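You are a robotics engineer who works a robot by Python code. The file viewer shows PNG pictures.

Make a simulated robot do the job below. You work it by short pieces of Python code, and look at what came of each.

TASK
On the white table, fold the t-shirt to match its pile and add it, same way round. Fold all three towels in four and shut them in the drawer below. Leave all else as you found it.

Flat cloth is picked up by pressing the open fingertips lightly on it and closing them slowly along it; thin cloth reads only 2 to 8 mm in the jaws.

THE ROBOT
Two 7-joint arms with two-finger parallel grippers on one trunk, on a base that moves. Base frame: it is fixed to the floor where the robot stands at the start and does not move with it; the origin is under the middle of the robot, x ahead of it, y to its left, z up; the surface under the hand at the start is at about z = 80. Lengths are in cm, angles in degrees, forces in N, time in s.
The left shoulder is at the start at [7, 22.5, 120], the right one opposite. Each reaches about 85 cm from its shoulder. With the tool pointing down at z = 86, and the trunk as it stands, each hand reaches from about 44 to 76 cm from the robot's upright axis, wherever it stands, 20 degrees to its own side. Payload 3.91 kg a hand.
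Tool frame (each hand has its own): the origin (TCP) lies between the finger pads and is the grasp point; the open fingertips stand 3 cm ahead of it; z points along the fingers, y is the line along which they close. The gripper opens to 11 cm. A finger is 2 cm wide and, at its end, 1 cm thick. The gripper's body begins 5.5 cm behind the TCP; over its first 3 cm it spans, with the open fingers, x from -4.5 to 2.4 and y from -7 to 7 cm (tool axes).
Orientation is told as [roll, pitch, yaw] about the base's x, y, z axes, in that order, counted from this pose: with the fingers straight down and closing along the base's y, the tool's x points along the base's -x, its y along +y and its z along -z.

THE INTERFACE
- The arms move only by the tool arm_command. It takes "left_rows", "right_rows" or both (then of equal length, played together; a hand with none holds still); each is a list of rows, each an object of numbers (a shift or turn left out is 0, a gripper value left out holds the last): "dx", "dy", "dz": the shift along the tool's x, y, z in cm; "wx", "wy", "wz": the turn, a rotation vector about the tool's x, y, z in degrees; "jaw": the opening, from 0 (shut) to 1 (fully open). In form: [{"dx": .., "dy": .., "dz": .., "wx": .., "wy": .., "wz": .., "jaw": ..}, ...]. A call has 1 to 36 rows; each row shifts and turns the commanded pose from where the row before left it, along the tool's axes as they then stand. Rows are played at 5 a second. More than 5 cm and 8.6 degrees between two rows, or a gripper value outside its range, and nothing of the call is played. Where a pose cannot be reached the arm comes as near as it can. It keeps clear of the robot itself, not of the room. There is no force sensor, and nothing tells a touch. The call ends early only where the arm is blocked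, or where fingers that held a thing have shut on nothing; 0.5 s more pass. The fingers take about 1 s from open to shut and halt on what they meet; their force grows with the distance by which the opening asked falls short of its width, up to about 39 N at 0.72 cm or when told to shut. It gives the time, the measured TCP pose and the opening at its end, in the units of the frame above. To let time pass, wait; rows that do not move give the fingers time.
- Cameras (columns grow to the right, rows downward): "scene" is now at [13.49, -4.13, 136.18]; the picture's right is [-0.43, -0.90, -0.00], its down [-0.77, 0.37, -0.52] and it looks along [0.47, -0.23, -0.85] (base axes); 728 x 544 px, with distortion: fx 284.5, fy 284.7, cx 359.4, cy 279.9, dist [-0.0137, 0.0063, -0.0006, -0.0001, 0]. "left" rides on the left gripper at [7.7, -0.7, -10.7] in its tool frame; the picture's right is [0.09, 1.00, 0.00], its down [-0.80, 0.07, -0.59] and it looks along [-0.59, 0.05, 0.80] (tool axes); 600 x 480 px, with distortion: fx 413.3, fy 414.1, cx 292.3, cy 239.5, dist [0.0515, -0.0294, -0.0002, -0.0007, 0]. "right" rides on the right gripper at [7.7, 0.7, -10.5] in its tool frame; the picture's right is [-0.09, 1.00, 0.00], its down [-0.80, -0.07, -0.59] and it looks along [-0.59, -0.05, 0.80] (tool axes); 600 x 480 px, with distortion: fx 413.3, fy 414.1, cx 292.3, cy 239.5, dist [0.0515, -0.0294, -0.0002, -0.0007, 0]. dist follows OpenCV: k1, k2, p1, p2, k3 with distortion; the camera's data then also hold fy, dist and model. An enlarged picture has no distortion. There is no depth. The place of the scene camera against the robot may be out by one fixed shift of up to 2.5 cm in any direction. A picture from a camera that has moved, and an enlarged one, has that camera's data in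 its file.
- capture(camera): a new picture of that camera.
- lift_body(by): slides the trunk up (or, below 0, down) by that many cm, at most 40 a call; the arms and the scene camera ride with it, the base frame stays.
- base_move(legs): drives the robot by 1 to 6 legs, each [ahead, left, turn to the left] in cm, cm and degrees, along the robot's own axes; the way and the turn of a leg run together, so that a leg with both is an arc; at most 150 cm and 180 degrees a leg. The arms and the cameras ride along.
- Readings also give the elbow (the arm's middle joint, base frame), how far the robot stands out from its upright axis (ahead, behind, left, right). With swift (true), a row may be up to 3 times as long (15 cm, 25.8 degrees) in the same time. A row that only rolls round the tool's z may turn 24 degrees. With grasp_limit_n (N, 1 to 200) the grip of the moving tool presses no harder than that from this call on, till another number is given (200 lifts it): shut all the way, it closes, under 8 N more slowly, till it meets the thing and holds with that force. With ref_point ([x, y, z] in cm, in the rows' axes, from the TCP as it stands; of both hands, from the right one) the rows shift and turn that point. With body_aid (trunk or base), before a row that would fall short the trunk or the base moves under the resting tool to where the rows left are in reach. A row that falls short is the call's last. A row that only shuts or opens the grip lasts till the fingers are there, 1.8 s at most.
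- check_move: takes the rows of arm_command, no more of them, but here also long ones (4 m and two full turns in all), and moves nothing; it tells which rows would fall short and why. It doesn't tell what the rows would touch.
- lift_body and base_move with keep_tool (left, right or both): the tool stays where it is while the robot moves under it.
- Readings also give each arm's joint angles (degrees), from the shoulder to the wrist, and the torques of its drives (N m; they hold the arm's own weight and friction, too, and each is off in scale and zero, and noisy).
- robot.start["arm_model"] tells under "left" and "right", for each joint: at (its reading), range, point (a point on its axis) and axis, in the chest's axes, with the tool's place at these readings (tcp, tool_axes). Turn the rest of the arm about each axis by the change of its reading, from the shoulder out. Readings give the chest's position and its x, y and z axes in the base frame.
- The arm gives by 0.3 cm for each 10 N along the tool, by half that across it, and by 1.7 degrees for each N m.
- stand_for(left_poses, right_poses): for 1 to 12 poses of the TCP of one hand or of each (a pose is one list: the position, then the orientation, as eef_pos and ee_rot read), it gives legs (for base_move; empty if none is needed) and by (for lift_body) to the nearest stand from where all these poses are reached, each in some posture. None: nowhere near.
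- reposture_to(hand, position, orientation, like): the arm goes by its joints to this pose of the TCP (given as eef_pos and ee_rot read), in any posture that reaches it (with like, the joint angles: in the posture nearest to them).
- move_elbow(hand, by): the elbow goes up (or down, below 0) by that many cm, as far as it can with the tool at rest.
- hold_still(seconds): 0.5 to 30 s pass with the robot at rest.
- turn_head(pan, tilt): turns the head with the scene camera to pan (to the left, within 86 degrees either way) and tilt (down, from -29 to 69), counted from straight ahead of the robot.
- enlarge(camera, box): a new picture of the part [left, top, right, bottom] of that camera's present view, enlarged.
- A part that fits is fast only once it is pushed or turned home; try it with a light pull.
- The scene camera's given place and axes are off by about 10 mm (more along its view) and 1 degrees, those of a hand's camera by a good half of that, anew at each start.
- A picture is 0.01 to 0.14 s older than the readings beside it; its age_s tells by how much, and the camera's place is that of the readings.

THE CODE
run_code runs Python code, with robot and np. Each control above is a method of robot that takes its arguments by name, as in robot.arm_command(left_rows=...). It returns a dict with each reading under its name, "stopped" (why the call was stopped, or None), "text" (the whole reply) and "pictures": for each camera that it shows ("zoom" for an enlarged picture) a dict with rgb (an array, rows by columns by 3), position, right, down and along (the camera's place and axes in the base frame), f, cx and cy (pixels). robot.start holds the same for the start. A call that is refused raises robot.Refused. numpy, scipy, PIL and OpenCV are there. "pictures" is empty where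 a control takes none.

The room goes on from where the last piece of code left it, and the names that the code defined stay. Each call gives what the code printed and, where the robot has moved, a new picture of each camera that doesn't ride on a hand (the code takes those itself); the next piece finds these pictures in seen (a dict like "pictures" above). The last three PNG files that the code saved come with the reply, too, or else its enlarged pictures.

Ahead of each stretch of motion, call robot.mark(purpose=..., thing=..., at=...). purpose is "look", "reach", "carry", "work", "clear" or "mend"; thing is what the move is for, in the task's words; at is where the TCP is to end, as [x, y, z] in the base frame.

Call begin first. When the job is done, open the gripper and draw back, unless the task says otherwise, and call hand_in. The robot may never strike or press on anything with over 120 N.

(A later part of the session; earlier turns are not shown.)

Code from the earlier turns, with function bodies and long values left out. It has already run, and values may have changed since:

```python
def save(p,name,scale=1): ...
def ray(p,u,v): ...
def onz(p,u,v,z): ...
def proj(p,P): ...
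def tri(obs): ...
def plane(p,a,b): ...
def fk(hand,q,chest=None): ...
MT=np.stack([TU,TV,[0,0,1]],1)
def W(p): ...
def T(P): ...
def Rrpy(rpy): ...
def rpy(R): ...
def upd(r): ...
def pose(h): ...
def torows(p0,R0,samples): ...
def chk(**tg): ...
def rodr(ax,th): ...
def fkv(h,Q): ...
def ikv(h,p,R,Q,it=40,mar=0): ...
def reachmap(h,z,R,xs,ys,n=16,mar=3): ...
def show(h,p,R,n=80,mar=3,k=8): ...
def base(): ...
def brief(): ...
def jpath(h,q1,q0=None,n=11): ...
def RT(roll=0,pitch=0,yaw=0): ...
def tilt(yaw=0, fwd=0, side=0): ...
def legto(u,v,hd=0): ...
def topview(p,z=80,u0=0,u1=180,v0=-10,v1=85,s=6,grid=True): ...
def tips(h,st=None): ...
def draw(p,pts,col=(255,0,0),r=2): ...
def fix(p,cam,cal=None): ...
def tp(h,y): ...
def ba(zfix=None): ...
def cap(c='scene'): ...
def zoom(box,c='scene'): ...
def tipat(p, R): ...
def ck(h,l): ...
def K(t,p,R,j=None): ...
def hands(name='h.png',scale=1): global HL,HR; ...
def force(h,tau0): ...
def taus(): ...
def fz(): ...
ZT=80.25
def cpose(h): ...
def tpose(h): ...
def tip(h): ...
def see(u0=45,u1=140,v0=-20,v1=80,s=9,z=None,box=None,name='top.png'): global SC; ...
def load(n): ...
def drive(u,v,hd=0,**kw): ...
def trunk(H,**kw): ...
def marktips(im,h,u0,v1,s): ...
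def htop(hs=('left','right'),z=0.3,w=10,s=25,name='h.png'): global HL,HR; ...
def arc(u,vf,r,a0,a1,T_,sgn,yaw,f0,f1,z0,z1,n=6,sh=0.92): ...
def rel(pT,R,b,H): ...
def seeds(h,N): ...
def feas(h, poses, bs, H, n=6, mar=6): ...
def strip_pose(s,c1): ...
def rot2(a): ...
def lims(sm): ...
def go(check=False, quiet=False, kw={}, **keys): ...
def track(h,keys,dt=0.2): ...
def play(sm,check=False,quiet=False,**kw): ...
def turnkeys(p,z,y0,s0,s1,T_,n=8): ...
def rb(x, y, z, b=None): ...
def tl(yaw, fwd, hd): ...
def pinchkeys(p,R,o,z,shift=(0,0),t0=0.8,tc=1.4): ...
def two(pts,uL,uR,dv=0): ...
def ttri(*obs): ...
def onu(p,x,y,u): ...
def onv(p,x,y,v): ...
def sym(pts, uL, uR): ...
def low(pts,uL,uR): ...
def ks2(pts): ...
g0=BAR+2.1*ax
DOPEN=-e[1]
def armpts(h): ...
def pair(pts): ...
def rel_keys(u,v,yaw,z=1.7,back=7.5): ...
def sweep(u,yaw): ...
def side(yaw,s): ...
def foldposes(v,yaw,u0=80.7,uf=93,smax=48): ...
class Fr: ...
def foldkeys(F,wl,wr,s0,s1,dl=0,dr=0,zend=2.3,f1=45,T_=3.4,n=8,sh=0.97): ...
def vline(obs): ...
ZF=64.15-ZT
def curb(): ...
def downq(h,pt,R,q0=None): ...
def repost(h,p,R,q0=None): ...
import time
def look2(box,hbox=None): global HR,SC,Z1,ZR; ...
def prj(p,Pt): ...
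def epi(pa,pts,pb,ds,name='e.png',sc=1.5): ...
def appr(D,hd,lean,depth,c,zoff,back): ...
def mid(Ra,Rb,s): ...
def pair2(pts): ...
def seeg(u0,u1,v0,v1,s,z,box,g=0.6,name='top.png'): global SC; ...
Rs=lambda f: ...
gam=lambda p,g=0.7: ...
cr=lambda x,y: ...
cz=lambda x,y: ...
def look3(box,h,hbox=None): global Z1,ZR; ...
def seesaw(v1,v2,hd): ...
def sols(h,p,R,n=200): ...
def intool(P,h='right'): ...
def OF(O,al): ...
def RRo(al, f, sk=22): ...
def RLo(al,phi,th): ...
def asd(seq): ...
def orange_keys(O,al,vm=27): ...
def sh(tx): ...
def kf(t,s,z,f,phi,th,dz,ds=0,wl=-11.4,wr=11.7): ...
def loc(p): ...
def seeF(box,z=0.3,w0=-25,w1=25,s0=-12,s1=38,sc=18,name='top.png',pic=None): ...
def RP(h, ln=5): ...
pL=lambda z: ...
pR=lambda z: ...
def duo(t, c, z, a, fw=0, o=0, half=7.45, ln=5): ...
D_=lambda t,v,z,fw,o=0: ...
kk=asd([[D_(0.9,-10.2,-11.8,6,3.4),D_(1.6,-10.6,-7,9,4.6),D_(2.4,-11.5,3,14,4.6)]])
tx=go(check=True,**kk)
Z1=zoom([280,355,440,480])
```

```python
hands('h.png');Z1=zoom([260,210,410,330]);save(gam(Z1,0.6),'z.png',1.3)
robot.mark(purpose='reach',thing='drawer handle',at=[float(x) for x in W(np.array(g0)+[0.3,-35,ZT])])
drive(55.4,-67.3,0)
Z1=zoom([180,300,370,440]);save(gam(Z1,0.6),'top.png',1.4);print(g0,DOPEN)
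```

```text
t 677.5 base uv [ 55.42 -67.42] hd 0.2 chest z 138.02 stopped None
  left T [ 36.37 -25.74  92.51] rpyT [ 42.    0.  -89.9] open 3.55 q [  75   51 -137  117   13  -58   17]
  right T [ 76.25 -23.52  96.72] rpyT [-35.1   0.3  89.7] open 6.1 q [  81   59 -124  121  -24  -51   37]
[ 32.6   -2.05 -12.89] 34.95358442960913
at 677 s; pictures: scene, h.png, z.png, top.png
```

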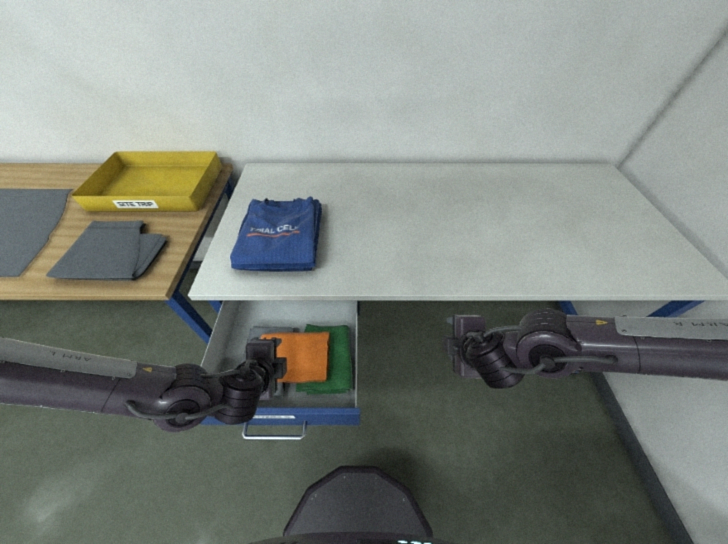

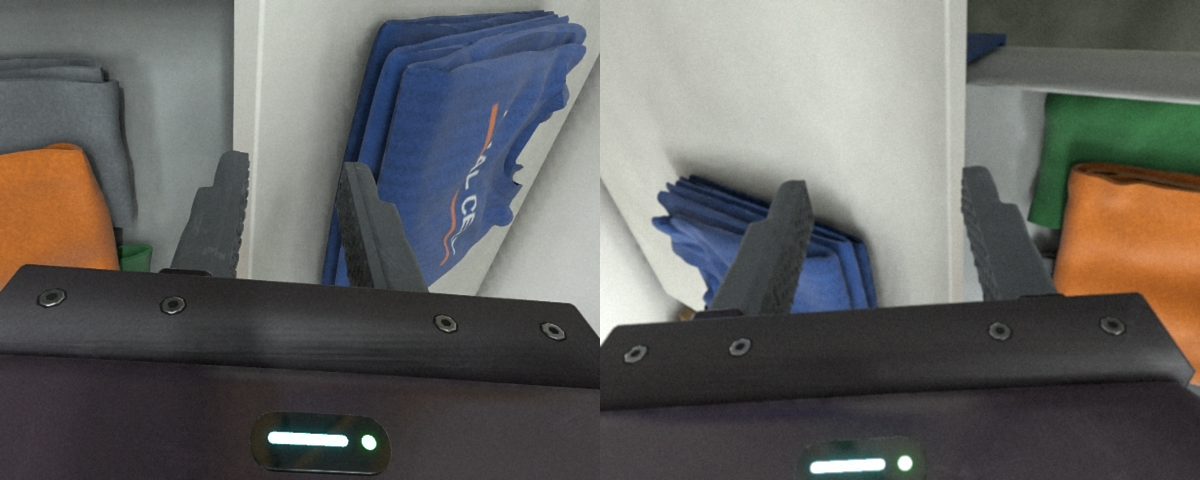

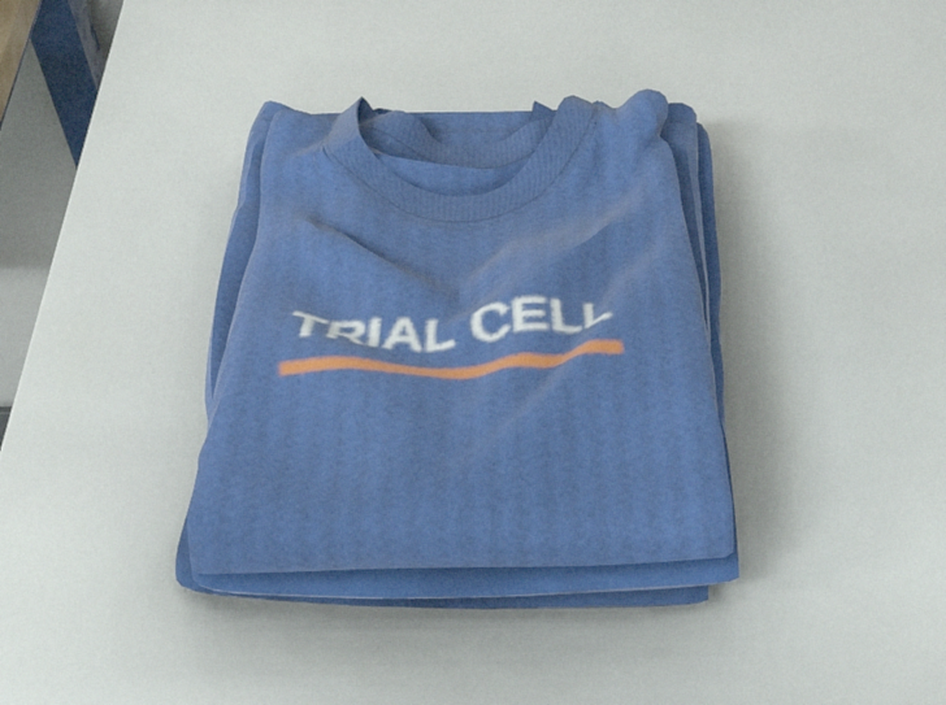

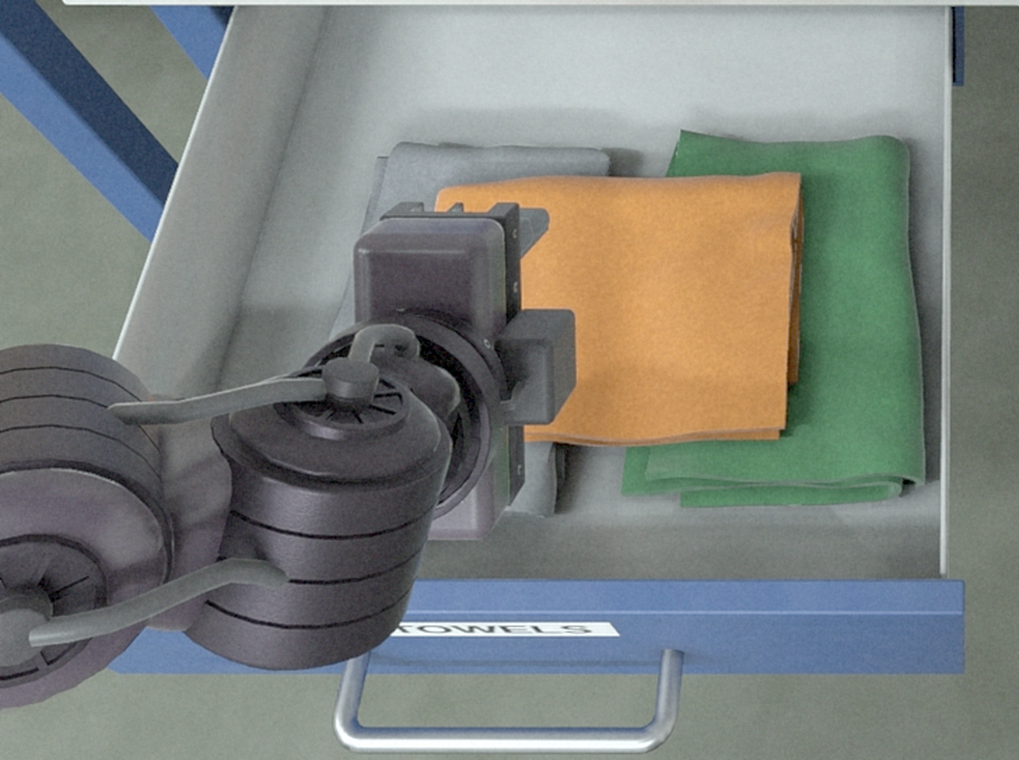

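```python
RH=tilt(-90,62);ax=MT.T@RH[:,2];gO=np.array(g0)+[0.3,-DOPEN,0];pre=gO-6.5*ax
kk=dict(left=[K(1.2,[34,-36,8],tilt(-90,50),3.6),K(2.4,pre+[0,0,11],RH,3.6)])
tx=go(check=True,**kk);print(pre,sh(tx))
if 'short' not in tx:
    go(**kk);print(armpts('left'));trunk(127)
    HL=cap('left');save(gam(HL),'h.png',1.3);Z1=zoom([180,330,400,500]);save(gam(Z1,0.6),'z.png')
    print(sh(go(check=True,left=[K(1,gO,RH,3.6),K(4,np.array(g0)+[0,0.6,0],RH,3.6)])))
```

```text
[ 32.9  -42.74  -9.83] n 12: every row is in reach
t 680.4 base uv [ 55.42 -67.42] hd 0.3 chest z 138.02 stopped None
  left T [ 32.86 -45.44  82.8 ] rpyT [ 61.9   0.1 -90.1] open 3.55 q [  -3   44 -103   87   84  -17  -41]
  right T [ 76.19 -23.5   96.7 ] rpyT [-35.1   0.3  89.7] open 6.1 q [  81   59 -124  120  -24  -51   37]
[[ 13. -62. 115.]
 [ 31. -69.  94.]
 [ 33. -62.  92.]
 [ 33. -58.  89.]]
t 682.3 base uv [ 55.42 -67.42] hd 0.3 chest z 127.05 stopped None
  left T [ 32.82 -45.46  71.83] rpyT [ 61.9   0.2 -90. ] open 3.55 q [  -3   44 -102   87   84  -17  -41]
  right T [ 76.23 -23.54  85.78] rpyT [-35.2   0.3  89.7] open 6.1 q [  81   59 -124  121  -24  -51   37]
n 20: every row is in reach
at 682 s; pictures: scene, h.png, z.png
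```

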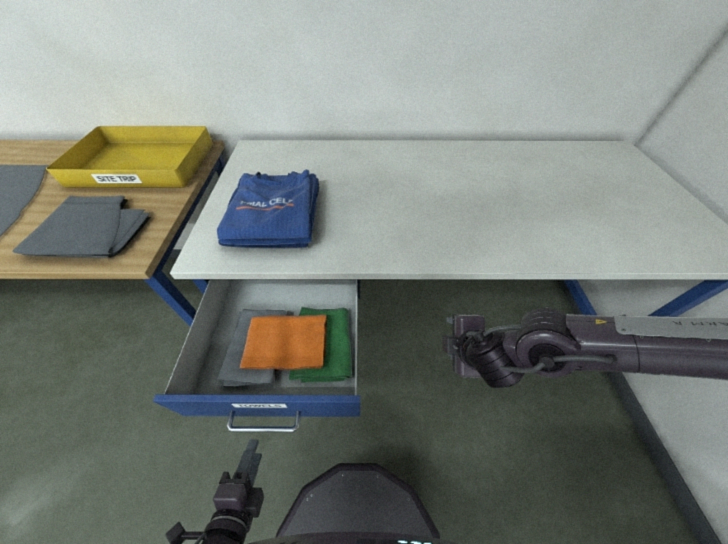

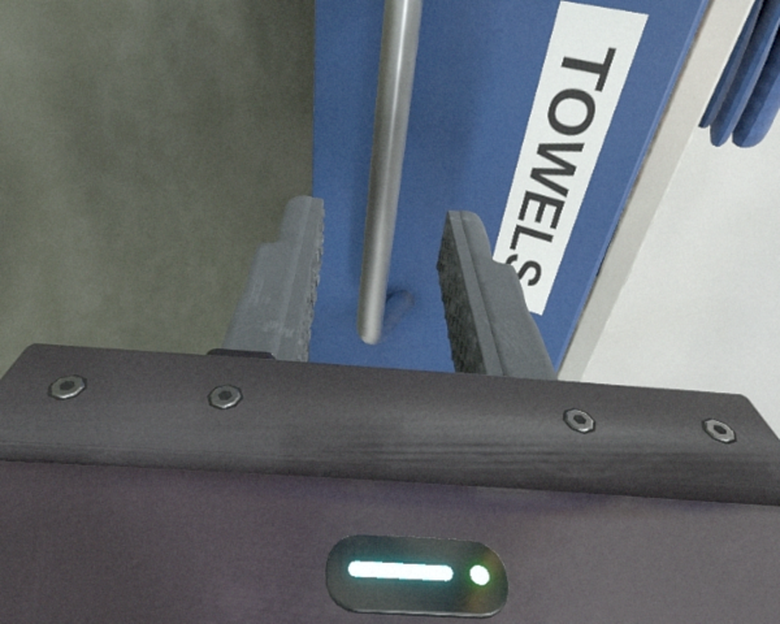

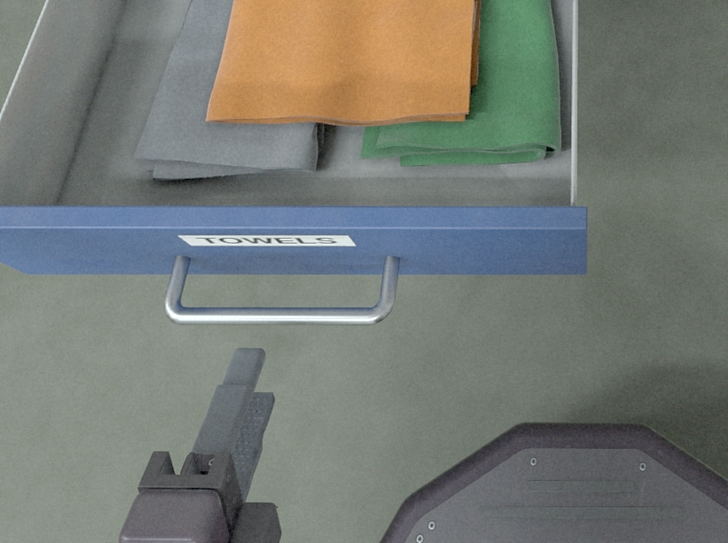

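```python
Z1=zoom([210,325,300,392]);save(gam(Z1,0.6),'z.png',1.4)
Z2=zoom([275,325,365,392]);save(gam(Z2,0.6),'h.png',1.4)
```

```text
at 682 s; pictures: z.png, h.png
```

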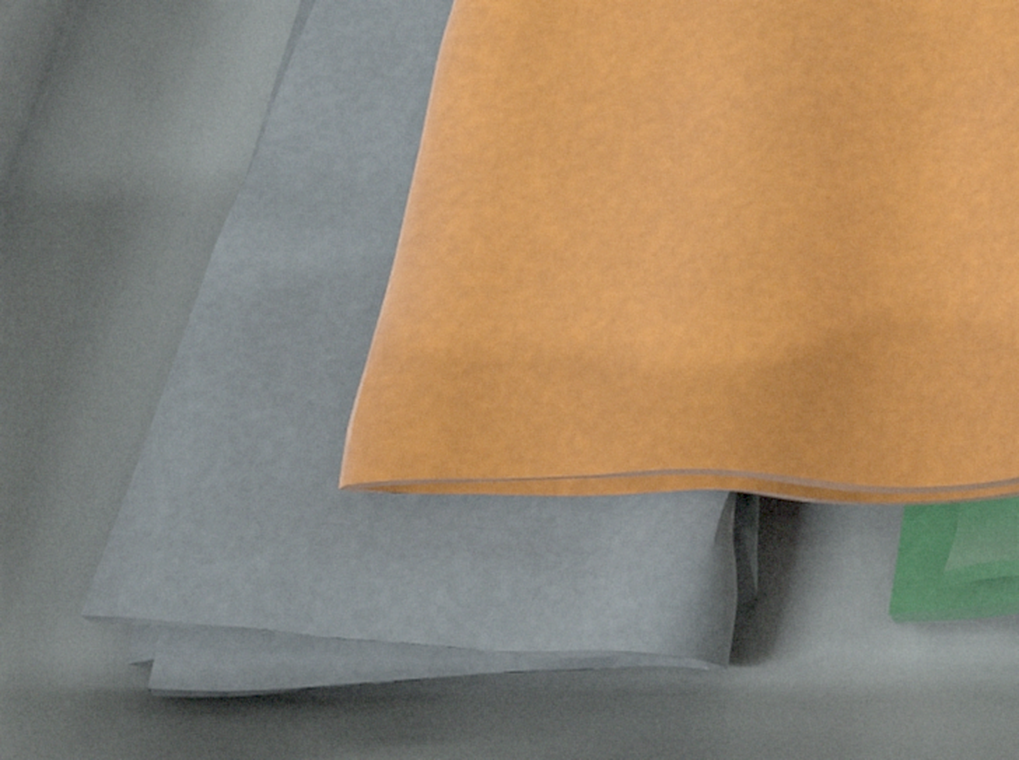

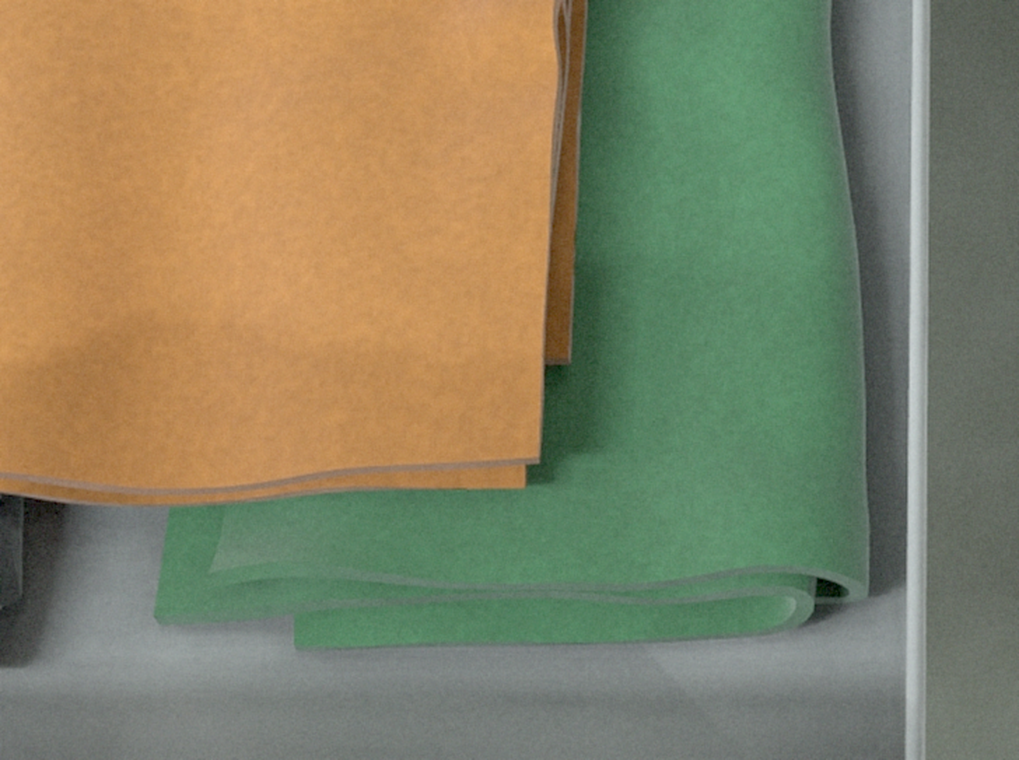

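```python
go(left=[K(1.1,gO,RH,3.6),K(2.0,gO,RH,0),K(2.2,gO,RH,0)])
robot.mark(purpose='work',thing='shut the drawer',at=[float(x) for x in W(np.array(g0)+[0,0,ZT])])
G0=np.array(g0,float)
go(left=[K(2.8,G0+[0.03,-3.5,0],RH,0),K(3.8,G0+[0,-0.6,0],RH,0)],quiet=True);t0=taus();print(tip('left'))
go(left=[K(0.7,G0+[0,0.45,0],RH,0),K(0.9,G0+[0,0.45,0],RH,0)]);print(tip('left'),force('left',t0['left']).round(1))
HL=cap('left');save(gam(HL),'h.png',1.3)
```

```text
t 685.2 base uv [ 55.42 -67.42] hd 0.3 chest z 127.01 stopped None
  left T [ 32.94 -39.47  68.86] rpyT [ 62.2  -0.3 -89.8] open 1.18 q [ -6  41 -87  81  70 -14 -38]
  right T [ 76.24 -23.55  85.7 ] rpyT [-35.1   0.3  89.7] open 6.1 q [  81   59 -124  121  -24  -51   37]
[ 32.7   -2.8  -12.79]
t 690.4 base uv [ 55.42 -67.44] hd 0.3 chest z 127.02 stopped None
  left T [32.68 -4.75 68.85] rpyT [ 62.   -0.3 -90.1] open 1.18 q [ 29  20 -71  40  26  -9 -24]
  right T [ 76.26 -23.66  85.75] rpyT [-35.2   0.3  89.8] open 6.1 q [  81   59 -124  120  -24  -50   37]
[ 32.7   -2.1  -12.81] [ 1.2 -9.1  5.8]
at 690 s; pictures: scene, h.png
```

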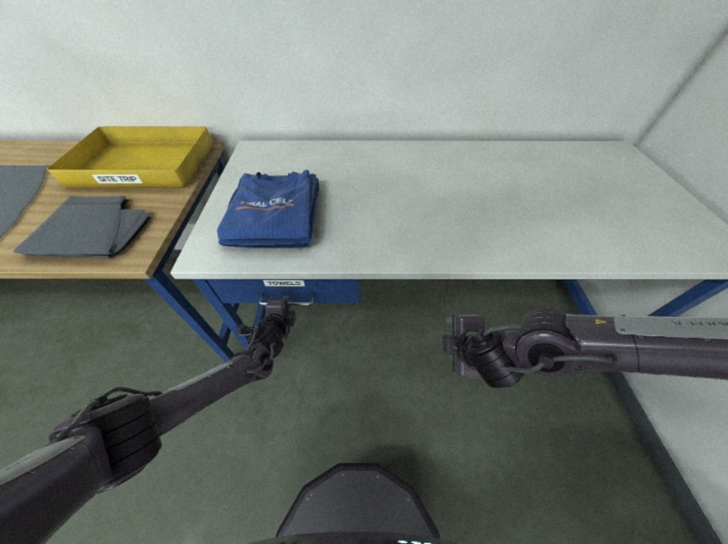

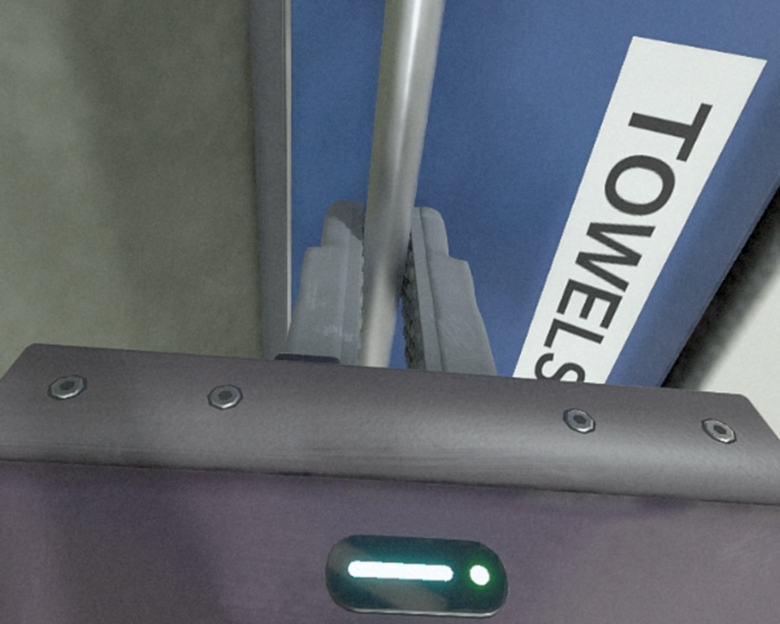

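```python
robot.mark(purpose='clear',thing='drawer handle',at=[float(x) for x in W(np.array([33,-23,ZT+2]))])
go(left=[K(0.9,G0+[0.1,0.05,0.05],RH,3.8),K(1.9,G0+[0.1,0,0.05]-8*ax,RH,4.2),K(3.4,[31,-24,2],tilt(-90,42),9)])
Z1=zoom([150,150,400,340]);save(gam(Z1,0.6),'z.png',1.4);hands('h.png')
```

```text
t 694.3 base uv [ 55.42 -67.42] hd 0.3 chest z 127.04 stopped None
  left T [ 31.15 -25.42  84.38] rpyT [ 41.8   0.7 -89.9] open 8.97 q [ 15  70 -67 122   9 -50 -15]
  right T [ 76.2  -23.53  85.72] rpyT [-35.1   0.4  89.7] open 6.1 q [  81   59 -124  121  -24  -51   37]
at 694 s; pictures: scene, z.png, h.png
```

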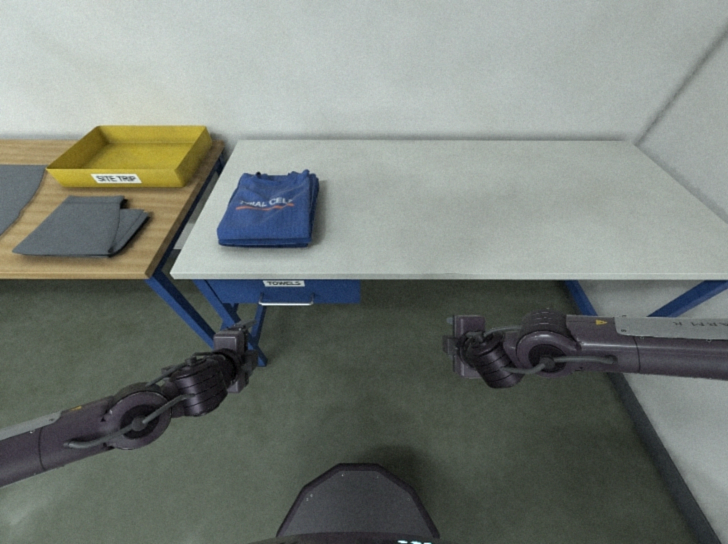

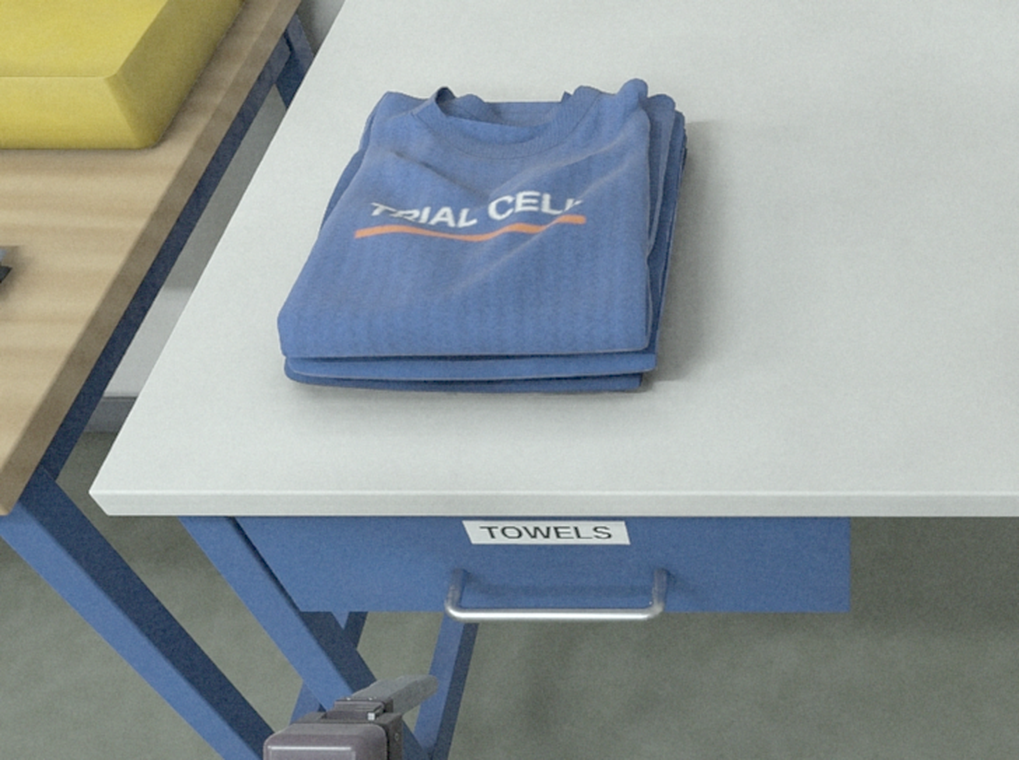

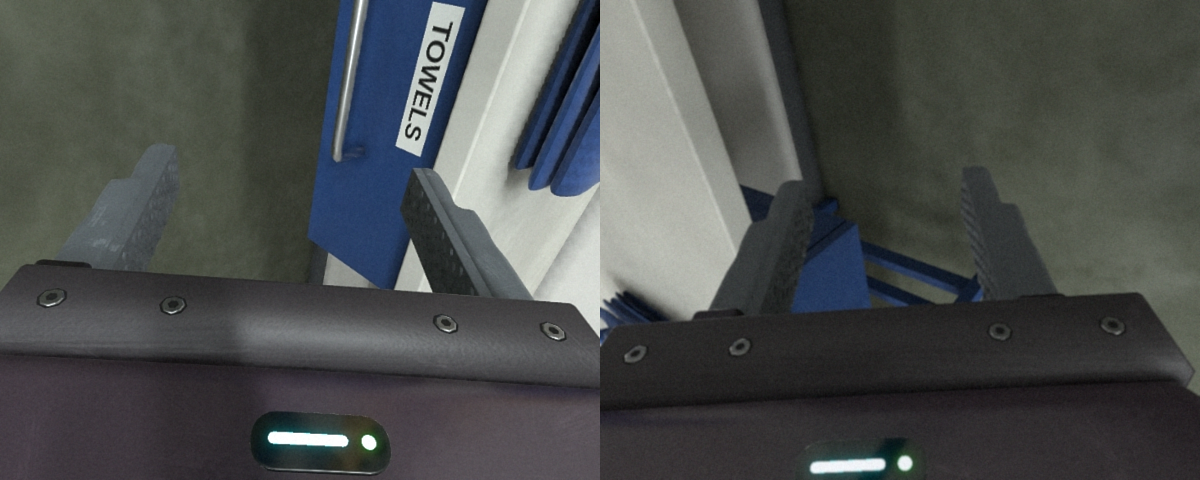

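```python
print((T(onz(Z1,555/1.4,613/1.4,ZT-11.9))-[0,0,ZT]).round(1))
print((T(onz(HL,346,90,ZT-11.9))-[0,0,ZT]).round(1))
```

```text
[ 32.7  -3.9 -11.9]
[ 33.9  -4.4 -11.9]
at 694 s; pictures: none, as the robot has not moved
```

Request:
hand_in()

```text
Handed in.
```

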